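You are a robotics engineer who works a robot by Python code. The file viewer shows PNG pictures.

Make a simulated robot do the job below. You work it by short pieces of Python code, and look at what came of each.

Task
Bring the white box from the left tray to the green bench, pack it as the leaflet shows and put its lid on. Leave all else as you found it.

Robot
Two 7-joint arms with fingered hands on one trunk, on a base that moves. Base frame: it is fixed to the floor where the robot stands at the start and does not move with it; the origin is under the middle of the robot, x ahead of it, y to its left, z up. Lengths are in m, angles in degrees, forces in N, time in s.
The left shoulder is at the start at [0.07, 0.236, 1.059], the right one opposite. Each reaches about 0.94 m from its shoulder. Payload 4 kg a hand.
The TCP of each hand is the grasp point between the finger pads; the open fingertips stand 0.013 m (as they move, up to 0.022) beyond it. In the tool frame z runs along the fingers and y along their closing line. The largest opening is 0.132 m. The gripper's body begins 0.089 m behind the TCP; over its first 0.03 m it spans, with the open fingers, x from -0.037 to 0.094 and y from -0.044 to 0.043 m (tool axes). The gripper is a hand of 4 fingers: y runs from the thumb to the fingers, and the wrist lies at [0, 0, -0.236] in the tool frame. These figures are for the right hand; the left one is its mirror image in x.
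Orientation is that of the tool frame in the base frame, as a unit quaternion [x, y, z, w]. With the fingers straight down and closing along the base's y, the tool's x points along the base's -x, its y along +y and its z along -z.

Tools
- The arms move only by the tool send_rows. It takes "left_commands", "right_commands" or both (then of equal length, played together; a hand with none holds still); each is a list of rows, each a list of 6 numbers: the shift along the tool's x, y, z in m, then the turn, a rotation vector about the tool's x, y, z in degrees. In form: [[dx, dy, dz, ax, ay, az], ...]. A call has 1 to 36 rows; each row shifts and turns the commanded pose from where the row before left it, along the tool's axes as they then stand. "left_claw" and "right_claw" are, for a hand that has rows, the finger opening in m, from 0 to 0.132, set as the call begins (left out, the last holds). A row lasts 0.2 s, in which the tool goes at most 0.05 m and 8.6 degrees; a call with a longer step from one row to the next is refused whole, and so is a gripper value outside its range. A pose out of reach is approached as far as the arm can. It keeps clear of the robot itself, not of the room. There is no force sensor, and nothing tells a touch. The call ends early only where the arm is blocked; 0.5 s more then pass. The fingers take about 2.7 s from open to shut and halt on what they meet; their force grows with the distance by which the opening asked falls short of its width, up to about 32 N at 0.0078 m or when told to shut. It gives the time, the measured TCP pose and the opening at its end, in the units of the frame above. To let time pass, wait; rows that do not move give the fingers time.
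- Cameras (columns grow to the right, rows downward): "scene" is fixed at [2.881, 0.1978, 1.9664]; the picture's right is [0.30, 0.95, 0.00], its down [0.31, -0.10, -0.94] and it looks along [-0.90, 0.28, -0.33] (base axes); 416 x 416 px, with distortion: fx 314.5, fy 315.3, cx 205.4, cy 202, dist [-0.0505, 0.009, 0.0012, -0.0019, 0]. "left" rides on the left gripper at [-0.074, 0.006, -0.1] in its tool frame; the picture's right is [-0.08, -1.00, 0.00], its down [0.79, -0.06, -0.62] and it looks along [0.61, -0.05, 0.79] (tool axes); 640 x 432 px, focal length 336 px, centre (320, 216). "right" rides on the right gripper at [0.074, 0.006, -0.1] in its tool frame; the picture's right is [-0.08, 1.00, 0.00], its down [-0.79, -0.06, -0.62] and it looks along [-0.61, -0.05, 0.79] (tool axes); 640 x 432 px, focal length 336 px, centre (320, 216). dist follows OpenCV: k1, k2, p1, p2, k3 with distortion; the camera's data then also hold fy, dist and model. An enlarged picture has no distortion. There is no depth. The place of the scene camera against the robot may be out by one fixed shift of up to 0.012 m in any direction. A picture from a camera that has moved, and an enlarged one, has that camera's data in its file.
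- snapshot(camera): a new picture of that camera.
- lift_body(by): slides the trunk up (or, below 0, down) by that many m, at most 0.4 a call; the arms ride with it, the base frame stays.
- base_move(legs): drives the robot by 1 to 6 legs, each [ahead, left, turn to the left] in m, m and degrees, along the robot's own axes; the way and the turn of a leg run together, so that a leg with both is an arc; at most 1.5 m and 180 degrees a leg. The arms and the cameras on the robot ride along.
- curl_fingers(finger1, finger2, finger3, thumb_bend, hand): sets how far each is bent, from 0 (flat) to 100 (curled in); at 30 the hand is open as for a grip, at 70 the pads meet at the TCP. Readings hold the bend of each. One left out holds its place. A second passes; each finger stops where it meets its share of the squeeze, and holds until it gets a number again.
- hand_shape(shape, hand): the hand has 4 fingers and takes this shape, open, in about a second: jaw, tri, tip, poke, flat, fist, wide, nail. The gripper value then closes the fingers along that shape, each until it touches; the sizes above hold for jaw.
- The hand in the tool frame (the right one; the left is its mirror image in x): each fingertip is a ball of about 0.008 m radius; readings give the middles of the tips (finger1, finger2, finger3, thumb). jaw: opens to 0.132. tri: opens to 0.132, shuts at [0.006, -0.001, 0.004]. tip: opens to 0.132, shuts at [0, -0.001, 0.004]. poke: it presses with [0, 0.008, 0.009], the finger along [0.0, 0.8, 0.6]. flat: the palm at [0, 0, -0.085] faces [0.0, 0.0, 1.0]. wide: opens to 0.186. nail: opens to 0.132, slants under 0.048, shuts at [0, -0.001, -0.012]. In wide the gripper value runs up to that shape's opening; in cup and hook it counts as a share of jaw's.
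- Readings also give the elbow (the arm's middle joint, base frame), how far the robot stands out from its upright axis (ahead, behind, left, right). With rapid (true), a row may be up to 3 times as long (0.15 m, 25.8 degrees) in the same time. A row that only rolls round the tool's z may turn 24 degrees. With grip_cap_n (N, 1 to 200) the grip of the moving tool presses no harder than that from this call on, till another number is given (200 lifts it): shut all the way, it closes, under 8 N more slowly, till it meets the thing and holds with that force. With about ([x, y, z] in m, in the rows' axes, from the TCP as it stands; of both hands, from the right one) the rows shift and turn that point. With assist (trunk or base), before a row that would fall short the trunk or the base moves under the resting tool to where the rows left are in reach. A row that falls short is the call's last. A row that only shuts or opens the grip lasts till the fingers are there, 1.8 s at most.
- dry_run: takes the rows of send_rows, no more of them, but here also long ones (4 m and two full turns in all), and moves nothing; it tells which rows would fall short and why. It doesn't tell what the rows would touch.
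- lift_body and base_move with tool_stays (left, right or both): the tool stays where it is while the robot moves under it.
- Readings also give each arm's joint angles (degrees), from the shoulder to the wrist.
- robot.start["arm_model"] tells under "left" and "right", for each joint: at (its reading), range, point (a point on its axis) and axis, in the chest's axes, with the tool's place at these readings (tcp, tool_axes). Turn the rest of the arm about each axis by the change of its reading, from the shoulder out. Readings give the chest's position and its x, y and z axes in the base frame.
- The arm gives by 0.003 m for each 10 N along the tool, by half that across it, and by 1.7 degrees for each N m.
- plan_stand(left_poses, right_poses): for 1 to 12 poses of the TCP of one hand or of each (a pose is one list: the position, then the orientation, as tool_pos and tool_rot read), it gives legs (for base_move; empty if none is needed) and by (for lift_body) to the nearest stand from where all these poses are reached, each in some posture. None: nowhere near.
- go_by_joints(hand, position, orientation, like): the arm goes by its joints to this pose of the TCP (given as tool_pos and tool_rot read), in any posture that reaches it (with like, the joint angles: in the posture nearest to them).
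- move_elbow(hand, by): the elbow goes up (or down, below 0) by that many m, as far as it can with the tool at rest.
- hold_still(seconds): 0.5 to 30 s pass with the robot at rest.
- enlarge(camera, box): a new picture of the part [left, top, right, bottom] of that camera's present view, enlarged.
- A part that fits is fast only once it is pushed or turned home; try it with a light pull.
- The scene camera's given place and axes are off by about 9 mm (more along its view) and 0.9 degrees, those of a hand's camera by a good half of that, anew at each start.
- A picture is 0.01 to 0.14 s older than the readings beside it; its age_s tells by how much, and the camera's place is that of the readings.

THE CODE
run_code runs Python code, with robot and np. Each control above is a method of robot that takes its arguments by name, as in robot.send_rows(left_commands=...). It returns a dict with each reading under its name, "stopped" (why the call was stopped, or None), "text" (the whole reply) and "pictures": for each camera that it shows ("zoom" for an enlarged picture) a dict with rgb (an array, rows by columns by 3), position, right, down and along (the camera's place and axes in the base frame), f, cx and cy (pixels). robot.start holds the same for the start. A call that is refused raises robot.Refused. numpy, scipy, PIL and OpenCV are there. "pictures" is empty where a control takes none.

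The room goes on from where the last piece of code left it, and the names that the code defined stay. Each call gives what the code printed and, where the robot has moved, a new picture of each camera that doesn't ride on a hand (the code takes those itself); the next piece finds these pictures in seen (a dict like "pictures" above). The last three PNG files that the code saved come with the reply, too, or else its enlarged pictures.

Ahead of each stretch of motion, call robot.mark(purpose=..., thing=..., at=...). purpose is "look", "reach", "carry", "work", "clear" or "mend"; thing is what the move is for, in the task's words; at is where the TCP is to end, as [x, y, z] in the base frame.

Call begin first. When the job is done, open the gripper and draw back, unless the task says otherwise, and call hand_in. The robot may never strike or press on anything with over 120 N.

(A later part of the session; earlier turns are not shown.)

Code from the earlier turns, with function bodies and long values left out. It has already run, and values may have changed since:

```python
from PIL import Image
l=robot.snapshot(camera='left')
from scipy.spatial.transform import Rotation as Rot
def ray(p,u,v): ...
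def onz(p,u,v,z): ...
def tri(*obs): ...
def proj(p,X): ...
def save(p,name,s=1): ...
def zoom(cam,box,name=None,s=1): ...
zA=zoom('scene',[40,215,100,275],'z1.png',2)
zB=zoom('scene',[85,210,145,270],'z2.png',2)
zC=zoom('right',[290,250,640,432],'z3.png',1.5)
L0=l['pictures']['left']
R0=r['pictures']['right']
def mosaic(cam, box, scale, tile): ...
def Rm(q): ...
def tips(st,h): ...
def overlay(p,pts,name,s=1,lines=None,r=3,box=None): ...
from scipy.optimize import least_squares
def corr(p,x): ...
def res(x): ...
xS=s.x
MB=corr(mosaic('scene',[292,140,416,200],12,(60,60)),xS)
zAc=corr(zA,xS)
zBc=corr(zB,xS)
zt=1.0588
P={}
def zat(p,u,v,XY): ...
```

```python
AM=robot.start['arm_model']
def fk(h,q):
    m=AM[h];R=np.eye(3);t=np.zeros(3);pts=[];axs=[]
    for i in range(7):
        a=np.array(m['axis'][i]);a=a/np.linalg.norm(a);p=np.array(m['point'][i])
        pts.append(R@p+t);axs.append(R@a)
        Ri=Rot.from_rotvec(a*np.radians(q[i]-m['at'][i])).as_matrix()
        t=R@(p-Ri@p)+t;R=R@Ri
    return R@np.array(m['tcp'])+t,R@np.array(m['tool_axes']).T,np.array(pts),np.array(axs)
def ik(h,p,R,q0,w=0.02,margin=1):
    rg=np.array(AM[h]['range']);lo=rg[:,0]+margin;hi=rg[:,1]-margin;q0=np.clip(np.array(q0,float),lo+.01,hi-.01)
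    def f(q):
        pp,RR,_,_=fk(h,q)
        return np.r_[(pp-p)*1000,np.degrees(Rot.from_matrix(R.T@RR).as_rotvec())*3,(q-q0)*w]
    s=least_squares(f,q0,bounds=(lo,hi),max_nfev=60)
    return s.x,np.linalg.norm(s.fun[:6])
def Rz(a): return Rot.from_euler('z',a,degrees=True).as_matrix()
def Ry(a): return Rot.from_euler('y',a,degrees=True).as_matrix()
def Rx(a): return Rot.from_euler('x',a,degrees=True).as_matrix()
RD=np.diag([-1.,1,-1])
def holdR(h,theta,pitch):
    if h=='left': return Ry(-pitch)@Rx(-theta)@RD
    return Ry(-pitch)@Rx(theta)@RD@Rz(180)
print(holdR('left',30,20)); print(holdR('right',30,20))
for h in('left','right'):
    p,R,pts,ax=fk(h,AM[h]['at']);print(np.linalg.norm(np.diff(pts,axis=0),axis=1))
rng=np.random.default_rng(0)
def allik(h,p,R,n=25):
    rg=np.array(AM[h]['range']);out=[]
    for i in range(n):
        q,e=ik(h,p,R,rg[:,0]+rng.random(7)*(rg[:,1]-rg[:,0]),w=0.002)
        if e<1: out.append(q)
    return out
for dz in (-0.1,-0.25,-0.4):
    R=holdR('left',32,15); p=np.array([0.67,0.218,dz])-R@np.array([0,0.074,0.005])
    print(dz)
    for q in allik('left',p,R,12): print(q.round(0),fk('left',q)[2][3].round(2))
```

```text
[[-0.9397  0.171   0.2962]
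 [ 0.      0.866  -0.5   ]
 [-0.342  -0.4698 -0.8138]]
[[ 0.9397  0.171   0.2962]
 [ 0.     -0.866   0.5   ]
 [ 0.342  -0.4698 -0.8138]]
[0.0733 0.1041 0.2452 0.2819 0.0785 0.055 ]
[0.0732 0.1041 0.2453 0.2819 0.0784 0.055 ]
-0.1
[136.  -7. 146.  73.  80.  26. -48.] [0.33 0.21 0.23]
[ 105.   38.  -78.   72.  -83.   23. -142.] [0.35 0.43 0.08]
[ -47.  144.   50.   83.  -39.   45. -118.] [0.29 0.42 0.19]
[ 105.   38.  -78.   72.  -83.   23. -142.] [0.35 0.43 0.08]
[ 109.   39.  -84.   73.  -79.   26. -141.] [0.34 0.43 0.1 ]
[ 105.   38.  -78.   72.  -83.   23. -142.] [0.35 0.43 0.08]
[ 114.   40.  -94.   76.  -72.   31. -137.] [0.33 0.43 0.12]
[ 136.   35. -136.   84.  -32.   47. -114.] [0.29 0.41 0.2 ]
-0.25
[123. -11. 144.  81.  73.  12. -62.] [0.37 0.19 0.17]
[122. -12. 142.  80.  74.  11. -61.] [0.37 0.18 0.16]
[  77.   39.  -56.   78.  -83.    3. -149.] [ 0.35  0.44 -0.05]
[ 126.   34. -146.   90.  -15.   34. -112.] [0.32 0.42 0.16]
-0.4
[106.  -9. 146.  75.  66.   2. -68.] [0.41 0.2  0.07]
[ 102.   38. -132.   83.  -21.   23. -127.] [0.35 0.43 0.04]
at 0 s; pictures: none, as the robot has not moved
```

```python
print(list(l.keys()))
S={'st':robot.start}
def upd(r):
    S['st']=r
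    if r.get('stopped'): print('STOPPED:',r['stopped'])
    return r
def pose(h,st=None):
    st=st or S['st']; return np.array(st[h+'_tool_pos'],float),Rm(st[h+'_tool_rot'])
def base(st=None):
    st=st or S['st']; return np.array(st['robot x, y, heading'],float)
def show(hs=('left','right')):
    st=S['st']
    for h in hs:
        print(h,st[h+'_tool_pos'],st[h+'_tool_rot'],'w',st[h+'_grip_width'],'q',st[h+'_joint angles'],'elb',st[h+'_elbow'])
    print('base',st['robot x, y, heading'],'chest',st['chest position'],'out',st['stands out'],'t',st['clock'])
def leg(a,b):
    # leg from pose a to pose b (x,y,deg)
    t=(b[2]-a[2]+180)%360-180; th=np.radians(t); d=Rz(-a[2])[:2,:2]@(np.array(b[:2])-np.array(a[:2]))
    if abs(th)>1e-4:
        V=np.array([[np.sin(th),-(1-np.cos(th))],[1-np.cos(th),np.sin(th)]])/th; d=np.linalg.solve(V,d)
    return [float(d[0]),float(d[1]),float(t)]
def chestpose(st=None):
    st=st or S['st']; ax=np.array(st['chest axes']); c=st['chest position']
    return np.array([c[0],c[1],np.degrees(np.arctan2(ax[0][1],ax[0][0]))])
def drive(poses,**k):
    a=chestpose(); a[:2]-=Rz(a[2])[:2,:2]@np.array([0.003,0]); legs=[]
    for b in poses: legs.append(leg(a,b)); a=b
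    print('legs',np.round(legs,3).tolist())
    return upd(robot.base_move(legs=legs,**k))
def snap(cam,name=None,s=1):
    p=robot.snapshot(camera=cam)['pictures'][cam]
    if name: save(p,name,s)
    return p
boxc=np.mean([P[k] for k in('near -y','far -y','near +y','far +y')],0); yaw0=6.9
tgt=np.r_[boxc[:2]-0.69*Rz(yaw0)[:2,0],yaw0]; print(tgt)
robot.mark(purpose='reach',thing='white box',at=[float(boxc[0]),float(boxc[1]),1.01])
r1=drive([tgt]); show()
R1=snap('right','r1.png',1.5)
r2=upd(robot.lift_body(by=0.2)); show()
R2=snap('right','r2.png',1.5)
```

```text
['stopped', 'text', 'taken', 'pictures']
[ 0.2166 -0.0349  6.9   ]
legs [[0.214, -0.048, 6.9]]
left [0.6899, 0.2246, 1.129] [-0.064, 0.998, 0.001, -0.001] w 0.1317 q [160.1, 10.3, -145.1, 81.0, -83.5, 70.4, -142.0] elb [0.3919, 0.27, 1.375]
right [0.682, -0.1577, 1.1463] [-0.062, 0.998, 0.0, -0.002] w 0.132 q [167.4, 13.1, -140.3, 90.4, -83.8, 71.8, 44.6] elb [0.4187, -0.3077, 1.3863]
base [0.2143, -0.0328, 7.3] chest [0.2173, -0.0336, 1.0576] out [0.605, 0.288, 0.357, 0.373] t 2.4
left [0.6912, 0.2263, 1.3276] [-0.064, 0.998, 0.001, -0.002] w 0.1317 q [160.0, 10.3, -145.1, 81.0, -83.4, 70.4, -141.9] elb [0.3906, 0.2702, 1.5726]
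right [0.6832, -0.1564, 1.3446] [-0.062, 0.998, 0.0, -0.002] w 0.132 q [167.2, 13.3, -140.0, 90.5, -83.9, 71.5, 44.7] elb [0.4186, -0.3061, 1.5865]
base [0.2142, -0.0328, 7.3] chest [0.2174, -0.033, 1.2581] out [0.607, 0.288, 0.358, 0.374] t 5.4
at 5 s; pictures: scene, r1.png, r2.png
```

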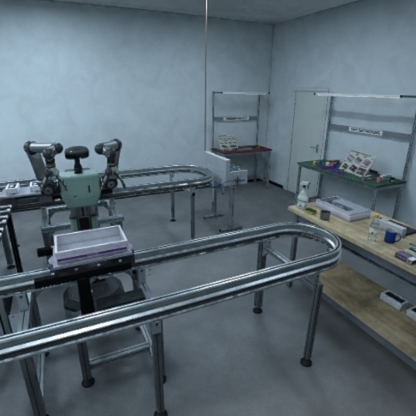

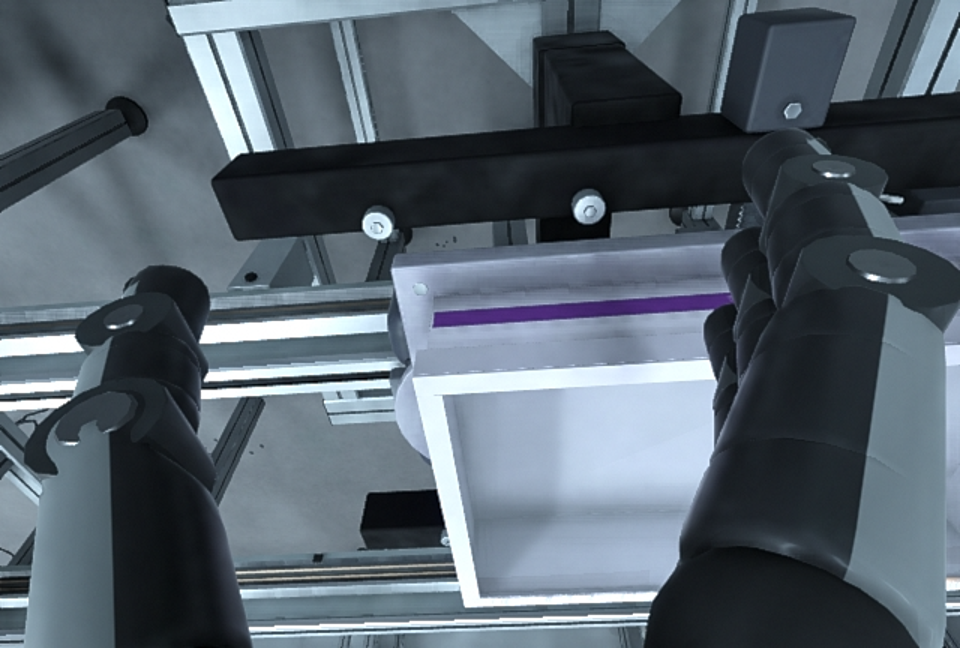

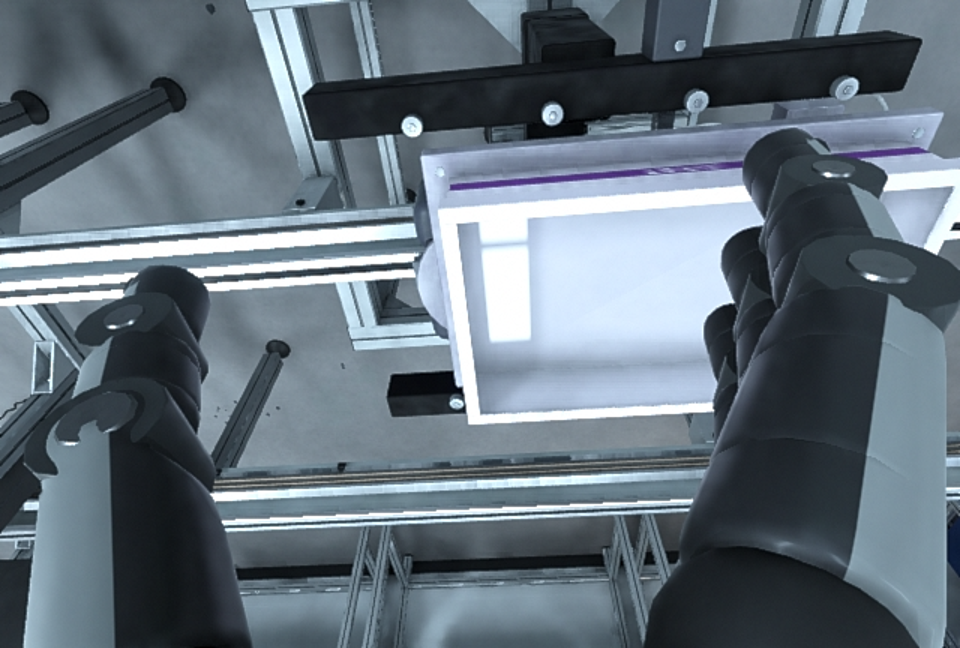

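```python
def f15(u,v): return ((u+0.5)/1.5-0.5,(v+0.5)/1.5-0.5)
print('near -y',tri((R1,*f15(413,377)),(R2,*f15(439,210)),(zC,*f15(133,541))))
print('far -y',tri((R1,*f15(464,606)),(R2,*f15(469,423))),onz(R1,*f15(464,606),1.0588),onz(R2,*f15(469,423),1.0588))
print('in near +y',onz(R2,*f15(955,188),1.0588))
print('tray',tri((R1,*f15(391,267)),(R2,*f15(420,155)),(zC,*f15(83,358))),onz(R2,*f15(943,113),0.9775))
print('tray hole',tri((R1,*f15(420,289)),(R2,*f15(441,173)),(zC,*f15(120,376))))
Lc=[P[k] for k in('near -y','far -y','far +y','near +y','near -y')]
overlay(R2,[],'o.png',2,lines=[Lc])
```

```text
near -y (array([ 0.7951, -0.1849,  1.058 ]), [0.002, 0.0011, 0.0011])
far -y (array([ 1.0609, -0.1515,  1.0567]), [0.0006, 0.0006]) [ 1.0558 -0.1521  1.0588] [ 1.0584 -0.1509  1.0588]
in near +y [0.7573 0.2291 1.0588]
tray (array([ 0.7795, -0.2067,  0.9761]), [0.0017, 0.0013, 0.0018]) [0.7208 0.2565 0.9775]
tray hole (array([ 0.7955, -0.1884,  0.9765]), [0.0024, 0.0014, 0.0013])
at 5 s; pictures: o.png
```

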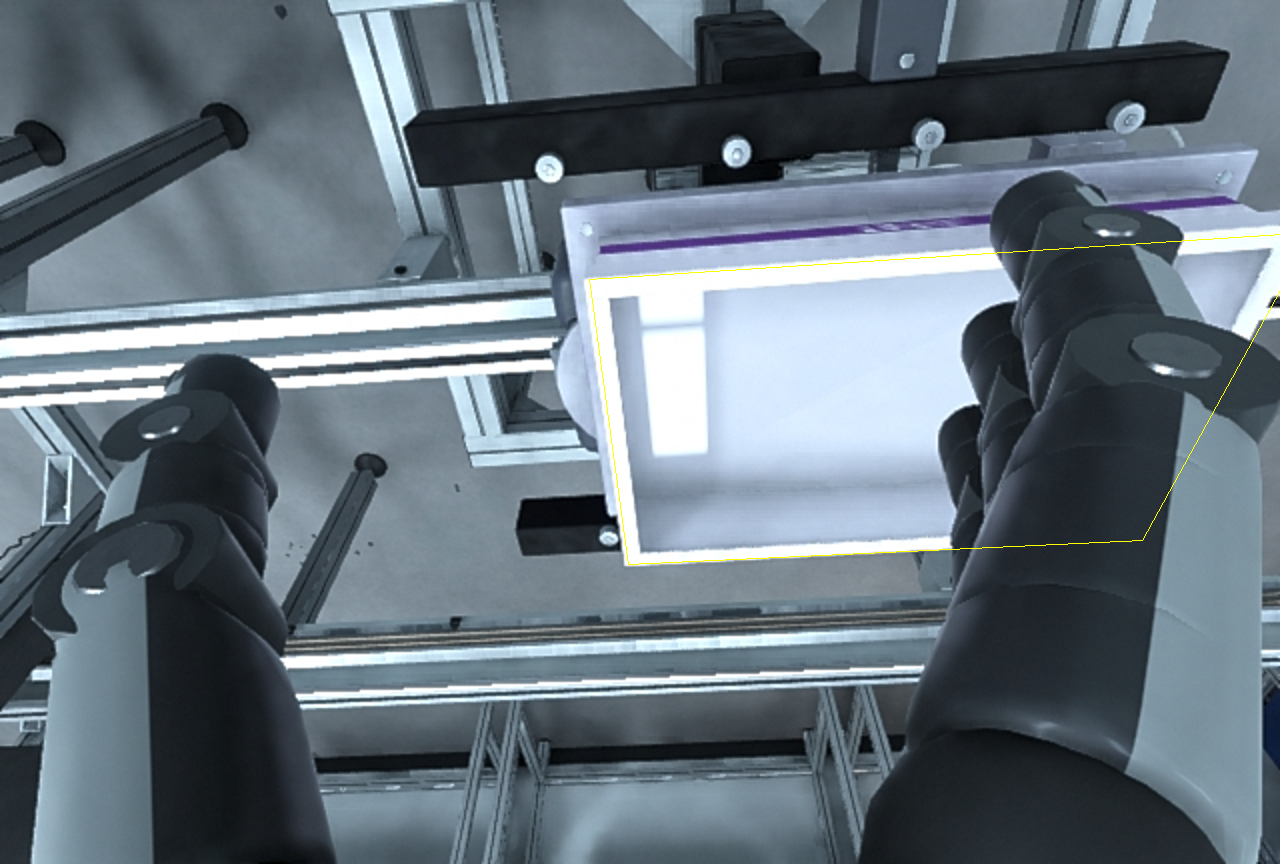

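```python
from scipy.spatial.transform import Slerp
def dense(wps,blend=0.04,n=60):
    # wps: list of (p,R). piecewise linear with rounded corners -> dense list
    ps=[np.array(w[0],float) for w in wps]; Rs=Rot.from_matrix([w[1] for w in wps]); m=len(wps)
    sl=Slerp(np.arange(m),Rs)
    def P_(s):
        i=min(int(s),m-2); return ps[i]+(s-i)*(ps[i+1]-ps[i])
    bl=[blend]*m if np.isscalar(blend) else [0]+list(blend)+[0]
    ss=np.linspace(0,m-1,n*(m-1)+1); out=np.array([P_(s) for s in ss])
    for i in range(1,m-1):
        la=np.linalg.norm(ps[i]-ps[i-1]);lb=np.linalg.norm(ps[i+1]-ps[i])
        if min(la,lb)<1e-5 or bl[i]<=0: continue
        a=min(0.5,bl[i]/la);b=min(0.5,bl[i]/lb)
        A=P_(i-a);B=P_(i+b)
        for k,s in enumerate(ss):
            if i-a<s<i+b:
                t=0.5*(s-(i-a))/a if s<=i else 0.5+0.5*(s-i)/b
                out[k]=(1-t)**2*A+2*t*(1-t)*ps[i]+t*t*B
    return out,sl(ss)
def cost(Pd,Rd,v,w):
    dp=np.linalg.norm(np.diff(Pd,axis=0),axis=1); da=np.degrees((Rd[:-1].inv()*Rd[1:]).magnitude())
    return np.r_[0,np.cumsum(np.maximum(dp/v,da/w)+1e-9)]
def profile(N,ease):
    sp=np.ones(N)
    for i in range(min(ease,N//2)):
        f=(i+1)/(ease+1); sp[i]=min(sp[i],f); sp[-1-i]=min(sp[-1-i],f)
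    return sp
def sample(Pd,Rd,c,N,ease):
    sp=profile(N,ease); u=np.r_[0,np.cumsum(sp)]/sp.sum()*c[-1]; u[-1]=c[-1]
    Ps=np.stack([np.interp(u,c,Pd[:,k]) for k in range(3)],1); Rs=Slerp(c,Rd)(np.clip(u,0,c[-1]))
    return Ps,Rs
def torows(Ps,Rs):
    rows=[]
    for i in range(len(Ps)-1):
        d=Rs[i].inv().apply(Ps[i+1]-Ps[i]); a=np.degrees((Rs[i].inv()*Rs[i+1]).as_rotvec())
        rows.append([float(x) for x in np.r_[d,a]])
    return rows
def plan(paths,v=0.046,w=8.2,blend=0.04,ease=1,start=None,N=None):
    D={}
    for h,wps in paths.items():
        s0=(start or {}).get(h) or pose(h)
        Pd,Rd=dense([s0]+list(wps),blend[h] if isinstance(blend,dict) else blend); D[h]=(Pd,Rd,cost(Pd,Rd,v,w))
    need=max(d[2][-1] for d in D.values())
    if N is None:
        N=1
        while profile(N,ease).sum()<need: N+=1
    return {h+'_commands':torows(*sample(*D[h],N,ease)) for h in D}
def dry(rows):
    r=robot.dry_run(**rows); print(len(list(rows.values())[0]),'rows:',r['text'][:900]); return r
def send(rows,**k):
    N=len(list(rows.values())[0]); r=None
    for i in range(0,N,36):
        r=upd(robot.send_rows(**{a:b[i:i+36] for a,b in rows.items()},**(k if i==0 else {x:y for x,y in k.items() if 'claw' not in x})))
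        if r.get('stopped'): break
    return r
boxc=np.array([0.9005,0.0455,0.977]); yaw0=7.2
def holdpose(h,c,yaw,half,z,theta=32,pitch=15,tip=np.array([0,0.074,0.005])):
    R=Rz(yaw)@holdR(h,theta,pitch); s=1 if h=='left' else -1
    ball=np.array([c[0],c[1],z])+Rz(yaw)@np.array([0,s*(half+0.008),0])
    return ball-R@tip,R
gl=lambda out,z:holdpose('left',boxc,yaw0,0.21+out,z); gr=lambda out,z:holdpose('right',boxc,yaw0,0.21+out,z)
pr,Rr=pose('right')
a=gr(0.045,1.10)
mid=((pr+a[0])/2+[0,-0.02,0.02],Rz(yaw0)@Ry(-7)@Rx(16)@RD@Rz(-90))
rows=plan({'left':[gl(0.045,1.10),gl(0.022,1.007)],'right':[mid,a,gr(0.022,1.007)]})
d=dry(rows); print([k for k in d])
```

```text
26 rows: every row is in reach
left fingertips at the last pose, as now bent (base frame): [[0.892, 0.284, 1.015], [0.87, 0.282, 1.009], [0.848, 0.279, 1.003], [0.864, 0.153, 1.087]]
right fingertips at the last pose, as now bent (base frame): [[0.952, -0.19, 1.016], [0.93, -0.192, 1.01], [0.908, -0.195, 1.004], [0.894, -0.07, 1.087]]
['stopped', 'text', 'every row is in reach', 'left fingertips at the last pose, as now bent (base frame)', 'right fingertips at the last pose, as now bent (base frame)', 'pictures']
at 5 s; pictures: scene
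```

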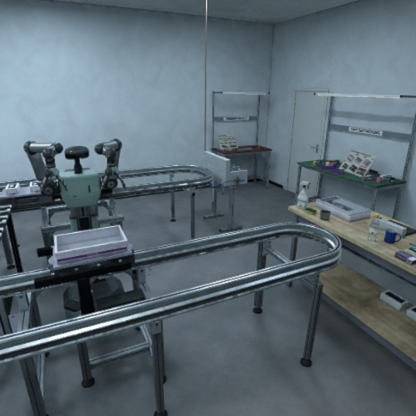

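```python
robot.mark(purpose='reach',thing='white box',at=gl(0.022,1.007)[0].tolist())
r3=send(rows); show()
print(gl(0.022,1.007)[0],gr(0.022,1.007)[0]); print(tips(r3,'left'),tips(r3,'right')); print(r3['left_fingertips'],r3['right_fingertips'])
L3=snap('left','l.png',1.5);R3=snap('right','r.png',1.5)
z3=zoom('scene',[35,190,150,290],'z1.png',2)
```

```text
left [0.8651, 0.2223, 1.0501] [-0.024, 0.953, -0.266, 0.144] w 0.1317 q [114.0, 41.8, -121.6, 84.3, -39.9, 31.1, -128.4] elb [0.489, 0.4502, 1.357]
right [0.9114, -0.1345, 1.0519] [0.948, 0.096, 0.109, -0.282] w 0.132 q [115.5, 42.4, -124.4, 83.6, -38.4, 33.0, -129.0] elb [0.5946, -0.4397, 1.3603]
base [0.2142, -0.0328, 7.3] chest [0.2183, -0.0339, 1.2595] out [0.751, 0.288, 0.53, 0.534] t 11.6
[0.8668 0.2226 1.049 ] [ 0.9119 -0.1344  1.049 ]
[[0.8903 0.2865 1.0135]
 [0.869  0.2829 1.0083]
 [0.847  0.2803 1.0021]
 [0.864  0.1555 1.0858]] [[ 0.9524 -0.1895  1.0154]
 [ 0.9298 -0.1928  1.0111]
 [ 0.9081 -0.1953  1.0031]
 [ 0.8945 -0.0707  1.0873]]
[[-0.0224, 0.0746, 0.005], [-0.0002, 0.0736, 0.005], [0.0228, 0.0738, 0.005], [-0.0001, -0.0756, 0.0039]] [[0.0231, 0.074, 0.0055], [0.0, 0.0734, 0.0037], [-0.0232, 0.0743, 0.0056], [0.0007, -0.0748, 0.004]]
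at 12 s; pictures: scene, l.png, r.png, z1.png
```

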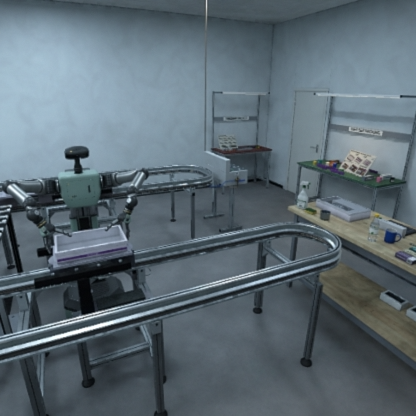

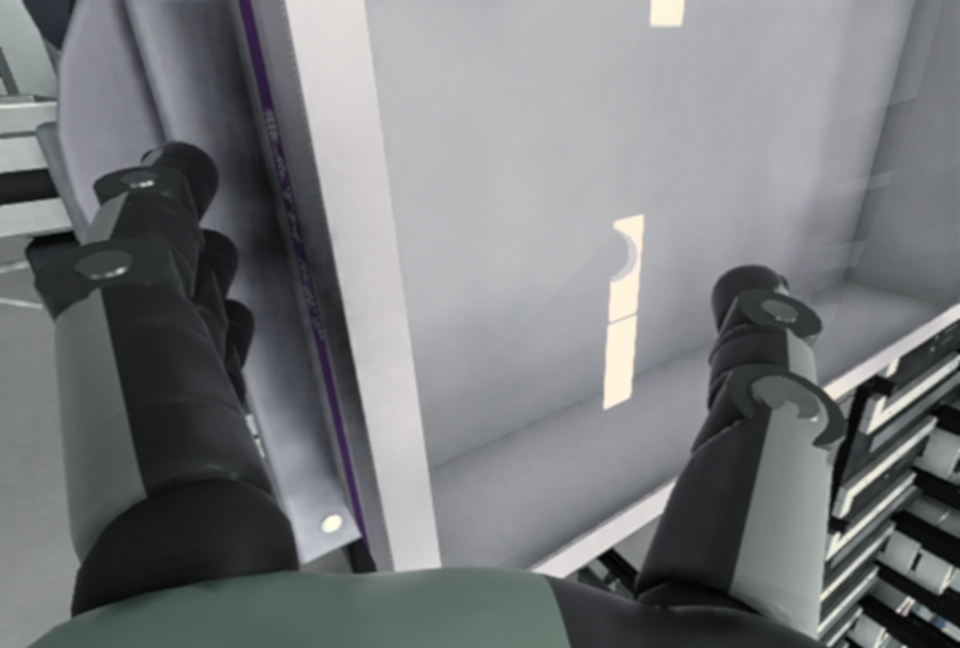

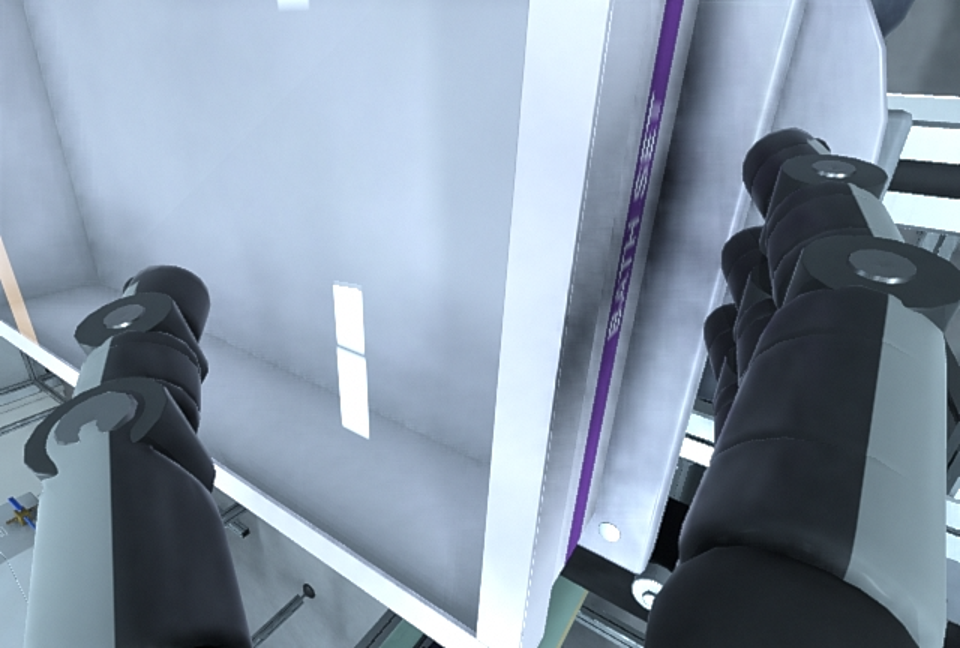

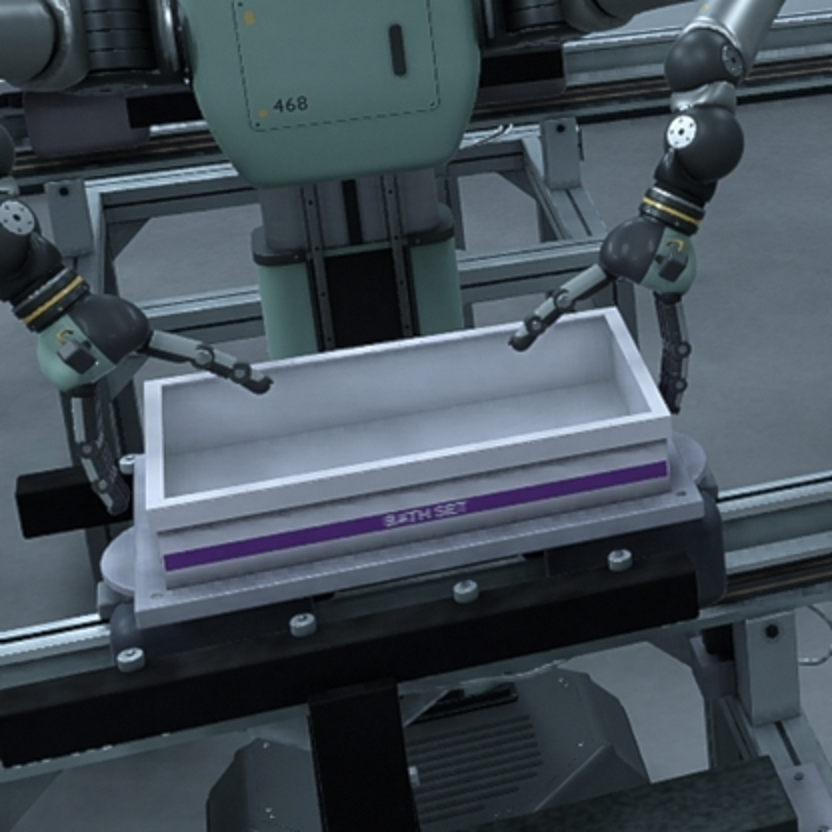

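```python
def inbox(X,c=None,yaw=None):
    c=boxc if c is None else c; yaw=yaw0 if yaw is None else yaw
    return Rz(-yaw)@(np.array(X)-c)
for u,v in [(527,20),(480,630),(611,10),(524,630)]: print('R lid',inbox(onz(R3,*f15(u,v),1.058)))
for u,v in [(686,60),(592,500)]: print('R bottom',inbox(onz(R3,*f15(u,v),0.977)))
print('R hole',onz(R3,*f15(610,532),0.977))
for u,v in [(364,10),(439,560),(287,10),(390,560)]: print('L lid',inbox(onz(L3,*f15(u,v),1.058)))
for u,v in [(235,20),(352,520)]: print('L bottom',inbox(onz(L3,*f15(u,v),0.977)))
print('L hole',onz(L3,*f15(332,523),0.977),onz(R2,*f15(917,133),0.977))
overlay(R3,tips(r3,'right'),'r.png',1.5); overlay(L3,tips(r3,'left'),'l.png',1.5)
```

```text
R lid [ 0.0494 -0.1895  0.081 ]
R lid [-0.1139 -0.1917  0.081 ]
R lid [ 0.0508 -0.2045  0.081 ]
R lid [-0.1018 -0.2058  0.081 ]
R bottom [ 0.0491 -0.1996  0.    ]
R bottom [-0.1209 -0.1987  0.    ]
R hole [ 0.7944 -0.1787  0.977 ]
L lid [0.0485 0.2021 0.081 ]
L lid [-0.0762  0.2024  0.081 ]
L lid [0.0484 0.2142 0.081 ]
L lid [-0.0674  0.2151  0.081 ]
L bottom [0.057  0.2077 0.    ]
L bottom [-0.1281  0.2075  0.    ]
L hole [0.7497 0.2438 0.977 ] [0.7389 0.244  0.977 ]
at 12 s; pictures: r.png, l.png
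```

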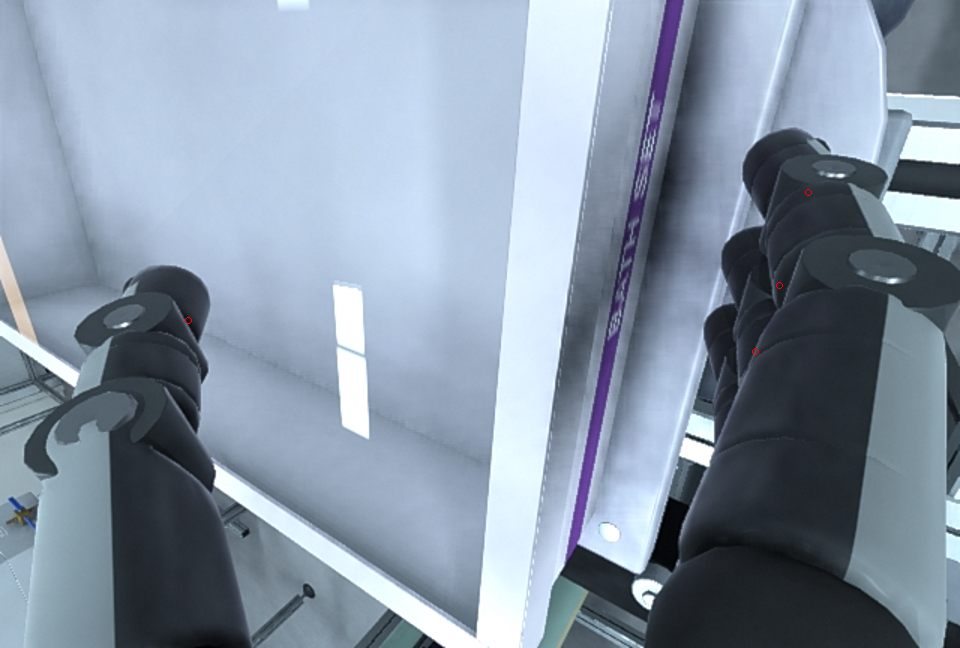

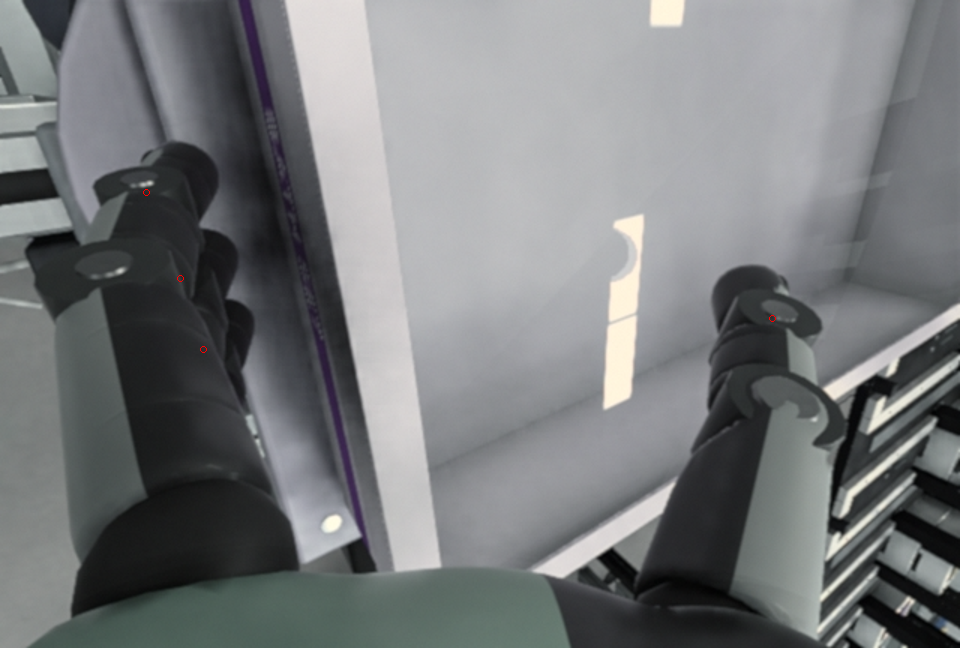

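```python
zr1=zoom('right',[420,70,700-60,290]); zr2=zoom('right',[60,160,190,248])
zl1=zoom('left',[0,70,220,290]); zl2=zoom('left',[440,160,570,248])
for z in (zr1,zr2,zl1,zl2): print(z['rgb'].shape,z['f'],z['cx'],z['cy'])
def gam(p,g=0.55): return (255*(np.asarray(p['rgb'])/255.)**g).astype(np.uint8)
im=np.vstack([np.hstack([gam(zr1),gam(zr2)]),np.hstack([gam(zl1),gam(zl2)])]); Image.fromarray(im).save('m.png')
```

```text
(432, 640, 3) 660.8 11.6 286.7
(432, 640, 3) 1652.0 1277.3 274.9
(432, 640, 3) 660.8 628.4 286.7
(432, 640, 3) 1652.0 -588.2 274.9
at 12 s; pictures: m.png
```

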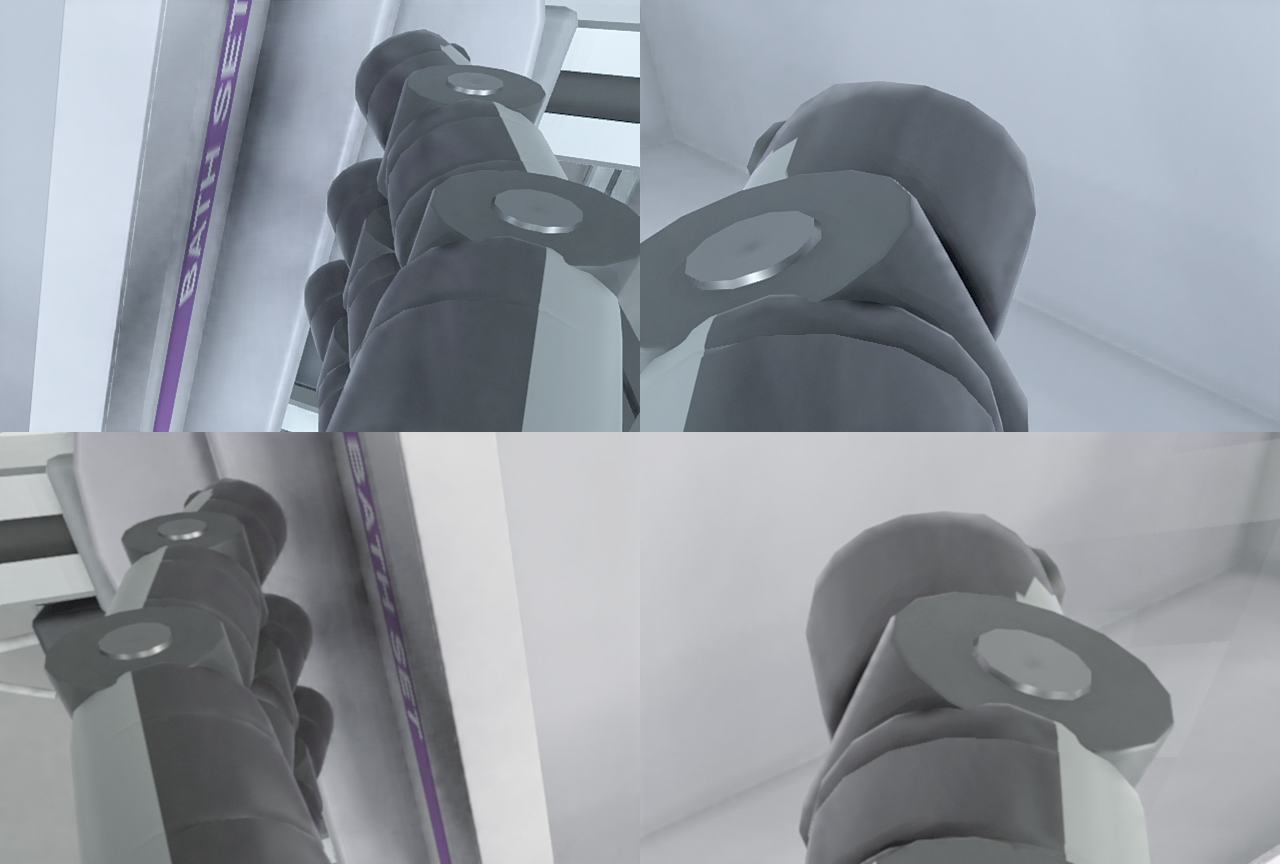

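```python
nomR=np.array([[0.023,0.074,0.005],[0,0.074,0.005],[-0.023,0.074,0.005],[0,-0.0755,0.004]]); nomL=nomR*[-1,1,1]
def tipsn(st,h,nom):
    p,R=pose(h,st); return p+nom@R.T
TR=tipsn(r3,'right',nomR);TL=tipsn(r3,'left',nomL)
sil={'right':[(zr1,TR[0],[(356,75),(362,55),(375,43),(395,33),(420,30),(437,35)]),(zr1,TR[1],[(328,198),(333,182),(345,168),(365,160)]),(zr1,TR[2],[(305,292),(309,277),(322,265),(340,260)]),
 (zr2,TR[3],[(u-640,v) for u,v in [(800,108),(830,89),(880,82),(925,85),(968,100),(1003,125),(1026,162),(1035,205)]])],
 'left':[(zl1,TL[0],[(u,v-432) for u,v in [(228,479),(250,484),(268,494),(282,512),(286,528)]]),(zl1,TL[1],[(u,v-432) for u,v in [(270,595),(290,600),(305,615),(312,635)]]),(zl1,TL[2],[(u,v-432) for u,v in [(302,686),(320,692),(330,705),(333,720)]]),
 (zl2,TL[3],[(u-640,v-432) for u,v in [(807,630),(814,585),(835,553),(868,527),(905,514),(945,512),(985,517),(1020,540)]])]}
def silres(h,x,rad):
    r=[]
    for p,X,uv in sil[h]:
        q=corr(p,x)
        for u,v in uv:
            o,d=ray(q,u,v); w=X-o; r.append((np.linalg.norm(w-(w@d)*d)-rad)/0.0004)
    return r
for h in ('right','left'):
    s=least_squares(lambda x:silres(h,x[:6],x[6])+list(x[:3]/np.radians(0.4))+list(x[3:6]/0.004)+[(x[6]-0.008)/0.001],np.r_[np.zeros(6),0.008])
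    print(h,np.degrees(s.x[:3]),s.x[3:]*1000,np.abs(s.fun).max(),np.std(s.fun))
    S['x'+h]=s.x[:6]
xR=S['xright'];xL=S['xleft']
print('hole',tri((corr(R1,xR),*f15(420,289)),(corr(R2,xR),*f15(441,173)),(corr(zC,xR),*f15(120,376)),(corr(R3,xR),*f15(610,532))))
print('hole+',tri((corr(L3,xL),*f15(332,523)),(corr(R2,xR),*f15(917,133))))
print('near -y',tri((corr(R1,xR),*f15(413,377)),(corr(R2,xR),*f15(439,210)),(corr(zC,xR),*f15(133,541))))
```

```text
right [ 0.2891 -0.1561 -0.4185] [ 5.2027  6.1671 -0.5526  8.9235] 1.8535565025196155 0.902812374178088
left [-0.1533 -0.0944  0.2644] [  0.7158   5.4774 -11.1029   9.1332] 2.775733938749507 0.8112254041016408
hole (array([ 0.7971, -0.1844,  0.9809]), [0.0015, 0.0016, 0.0022, 0.0008])
hole+ (array([0.7392, 0.2477, 0.9772]), [0.0005, 0.0005])
near -y (array([ 0.7985, -0.1803,  1.0607]), [0.0013, 0.001, 0.0017])
at 12 s; pictures: none, as the robot has not moved
```

```python
R3c=corr(R3,xR);L3c=corr(L3,xL)
for zt,zb in ((1.058,0.977),(1.061,0.980)):
    print(zt)
    for u,v in [(527,20),(480,630),(611,10),(524,630)]: print('R lid',inbox(onz(R3c,*f15(u,v),zt)))
    for u,v in [(686,60),(592,500)]: print('R bottom',inbox(onz(R3c,*f15(u,v),zb)))
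    for u,v in [(364,10),(439,560),(287,10),(390,560)]: print('L lid',inbox(onz(L3c,*f15(u,v),zt)))
    for u,v in [(235,20),(352,520)]: print('L bottom',inbox(onz(L3c,*f15(u,v),zb)))
    print('near edge',inbox(onz(R3c,*f15(215,478),zt)),inbox(onz(L3c,*f15(660,514),zt)),inbox(onz(R3c,*f15(440,640),zt)))
print([inbox(t) for t in TL[:3]],[inbox(t) for t in TR[:3]])
```

```text
1.058
R lid [ 0.045  -0.1952  0.081 ]
R lid [-0.1166 -0.1984  0.081 ]
R lid [ 0.0463 -0.2103  0.081 ]
R lid [-0.1046 -0.2123  0.081 ]
R bottom [ 0.0452 -0.2049  0.    ]
R bottom [-0.1237 -0.2047  0.    ]
L lid [0.0496 0.2037 0.081 ]
L lid [-0.0903  0.2049  0.081 ]
L lid [0.0495 0.2173 0.081 ]
L lid [-0.0803  0.219   0.081 ]
L bottom [0.0579 0.2117 0.    ]
L bottom [-0.1389  0.2125  0.    ]
near edge [-0.1325 -0.058   0.081 ] [-0.134   0.1031  0.081 ] [-0.1342 -0.1839  0.081 ]
1.061
R lid [ 0.0446 -0.1969  0.084 ]
R lid [-0.1116 -0.1999  0.084 ]
R lid [ 0.0459 -0.2114  0.084 ]
R lid [-0.1    -0.2133  0.084 ]
R bottom [ 0.045  -0.2056  0.003 ]
R bottom [-0.121  -0.2054  0.003 ]
L lid [0.0492 0.2049 0.084 ]
L lid [-0.0865  0.206   0.084 ]
L lid [0.0491 0.2181 0.084 ]
L lid [-0.0768  0.2197  0.084 ]
L bottom [0.0575 0.2122 0.003 ]
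L bottom [-0.136  0.213  0.003]
near edge [-0.127  -0.0642  0.084 ] [-0.1289  0.1073  0.084 ] [-0.1287 -0.1859  0.084 ]
[array([0.0206, 0.2399, 0.037 ]), array([-0.0016,  0.2398,  0.031 ]), array([-0.0238,  0.2398,  0.025 ])] [array([ 0.0218, -0.2399,  0.0388]), array([-0.0004, -0.2399,  0.0328]), array([-0.0226, -0.2399,  0.0268])]
at 12 s; pictures: none, as the robot has not moved
```

```python
def shift(ds,n=None,v=0.04,fr=None):
    # ds: dict hand->world shift
    if fr is None:
        n=n or max(1,int(np.ceil(max(np.linalg.norm(d) for d in ds.values())/v))); fr=[1/n]*n
    return {h+'_commands':[[float(x) for x in np.r_[pose(h)[1].T@np.array(d)*f,0,0,0]] for f in fr] for h,d in ds.items()}
ey0=Rz(yaw0)[:,1]
robot.mark(purpose='reach',thing='white box',at=(pose('left')[0]-0.023*ey0).tolist())
r4=send(shift({'left':-0.023*ey0,'right':0.0305*ey0},fr=[0.35,0.3,0.2,0.1,0.05])); show()
for h in('left','right'):
    print(h,Rz(-yaw0)@(pose(h,r4)[0]-pose(h,r3)[0]),np.degrees(Rot.from_matrix(pose(h,r3)[1].T@pose(h,r4)[1]).as_rotvec()),r4[h+'_fingertips'],r4[h+'_bend']); print([inbox(t) for t in tips(r4,h)])
L4=snap('left','l.png',1.5);R4=snap('right','r.png',1.5)
```

```text
left [0.8679, 0.1993, 1.0519] [-0.026, 0.954, -0.263, 0.143] w 0.1318 q [113.5, 39.9, -120.4, 84.9, -40.0, 29.3, -126.2] elb [0.4913, 0.4415, 1.3606]
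right [0.9075, -0.1064, 1.0528] [0.949, 0.094, 0.11, -0.279] w 0.1321 q [114.8, 40.2, -122.7, 84.8, -38.5, 30.5, -126.0] elb [0.5992, -0.4308, 1.3612]
base [0.2142, -0.0328, 7.3] chest [0.2182, -0.0339, 1.2595] out [0.751, 0.288, 0.521, 0.523] t 13.1
left [-0.0001 -0.0232  0.0018] [-0.3937  0.0565 -0.1966] [[-0.0228, 0.0761, 0.0053], [0.0, 0.0757, 0.0042], [0.0238, 0.076, 0.0037], [-0.0001, -0.0756, 0.0029]] [28.0, 28.0, 28.0, 29.0]
[array([0.0203, 0.2187, 0.0377]), array([-0.002 ,  0.2188,  0.0329]), array([-0.0251,  0.2193,  0.027 ]), array([-0.0224,  0.0909,  0.111 ])]
right [-0.0003  0.0284  0.0009] [-0.3945  0.1279  0.1586] [[0.0229, 0.0759, 0.0046], [-0.001, 0.0771, 0.0041], [-0.0235, 0.0762, 0.0042], [-0.0003, -0.0759, 0.0036]] [28.0, 28.0, 28.0, 29.0]
[array([ 0.0212, -0.2138,  0.0394]), array([-0.0018, -0.215 ,  0.0329]), array([-0.0236, -0.2141,  0.0274]), array([-0.0218, -0.0852,  0.1114])]
at 13 s; pictures: scene, l.png, r.png
```

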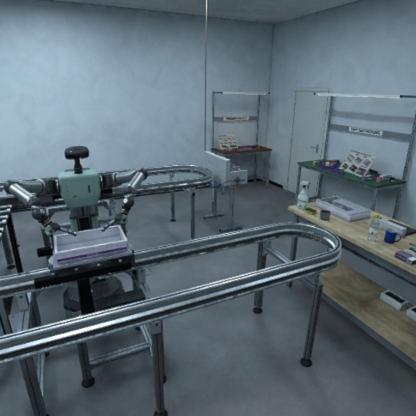

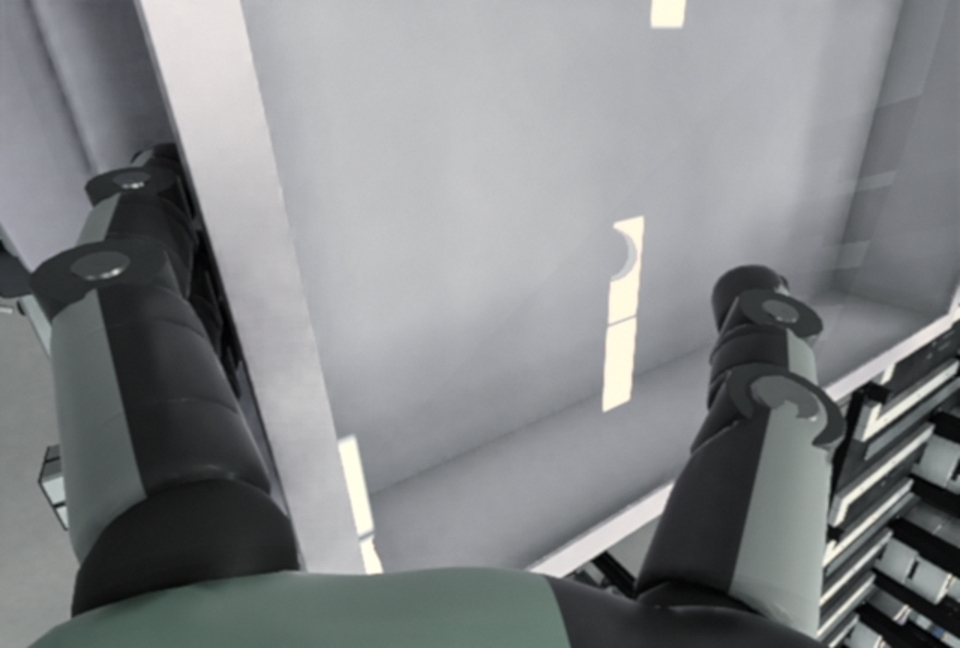

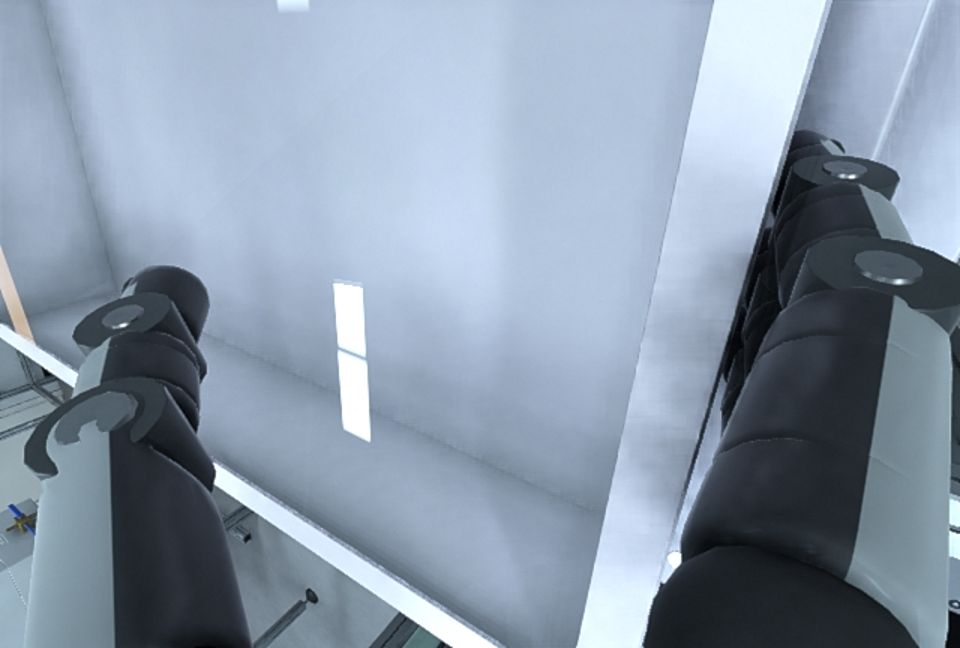

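```python
r5=send(shift({'left':-0.006*ey0,'right':0.006*ey0},n=2))
def rep(a,b,yaw=yaw0):
    for h in('left','right'):
        print(h,Rz(-yaw)@(pose(h,b)[0]-pose(h,a)[0]),np.degrees(Rot.from_matrix(pose(h,a)[1].T@pose(h,b)[1]).as_rotvec()),b[h+'_fingertips'][:3],b[h+'_bend'])
rep(r3,r5)
robot.mark(purpose='carry',thing='white box',at=(pose('left')[0]+[0,0,0.09]).tolist())
r6=upd(robot.lift_body(by=0.09)); rep(r3,r6); show()
L6=snap('left','l.png',1.5);R6=snap('right','r.png',1.5)
z6=zoom('scene',[35,180,150,290],'z1.png',2)
```

```text
left [ 0.0012 -0.0267  0.0007] [-1.1264 -0.1442 -0.392 ] [[-0.0224, 0.0771, 0.0038], [0.0003, 0.0776, 0.0036], [0.0237, 0.0767, 0.0043]] [28.0, 28.0, 28.0, 28.0]
right [ 0.0004  0.0297 -0.0009] [-1.1615  0.1662  0.5405] [[0.0233, 0.0758, 0.0043], [-0.001, 0.0771, 0.0041], [-0.0235, 0.0762, 0.0042]] [28.0, 28.0, 28.0, 29.0]
left [ 0.0021 -0.0246  0.088 ] [-1.2524 -0.1774 -0.4849] [[-0.0236, 0.0746, 0.0044], [0.0004, 0.0738, 0.0062], [0.0234, 0.0737, 0.0051]] [30.0, 30.0, 30.0, 29.0]
right [0.0016 0.0287 0.0858] [-1.2908  0.0339  0.571 ] [[0.0234, 0.0735, 0.0051], [0.0001, 0.0737, 0.0051], [-0.0227, 0.0739, 0.0054]] [30.0, 30.0, 30.0, 29.0]
left [0.8703, 0.1982, 1.1381] [-0.03, 0.955, -0.256, 0.144] w 0.1318 q [114.0, 39.2, -121.0, 85.1, -40.0, 28.7, -125.1] elb [0.4978, 0.4394, 1.4507]
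right [0.9094, -0.1058, 1.1377] [0.952, 0.09, 0.109, -0.272] w 0.1321 q [115.4, 39.4, -123.9, 84.8, -38.2, 30.2, -125.0] elb [0.6005, -0.4258, 1.4529]
base [0.2142, -0.0328, 7.3] chest [0.2206, -0.0335, 1.3475] out [0.752, 0.288, 0.518, 0.52] t 15.7
at 16 s; pictures: scene, l.png, r.png, z1.png
```

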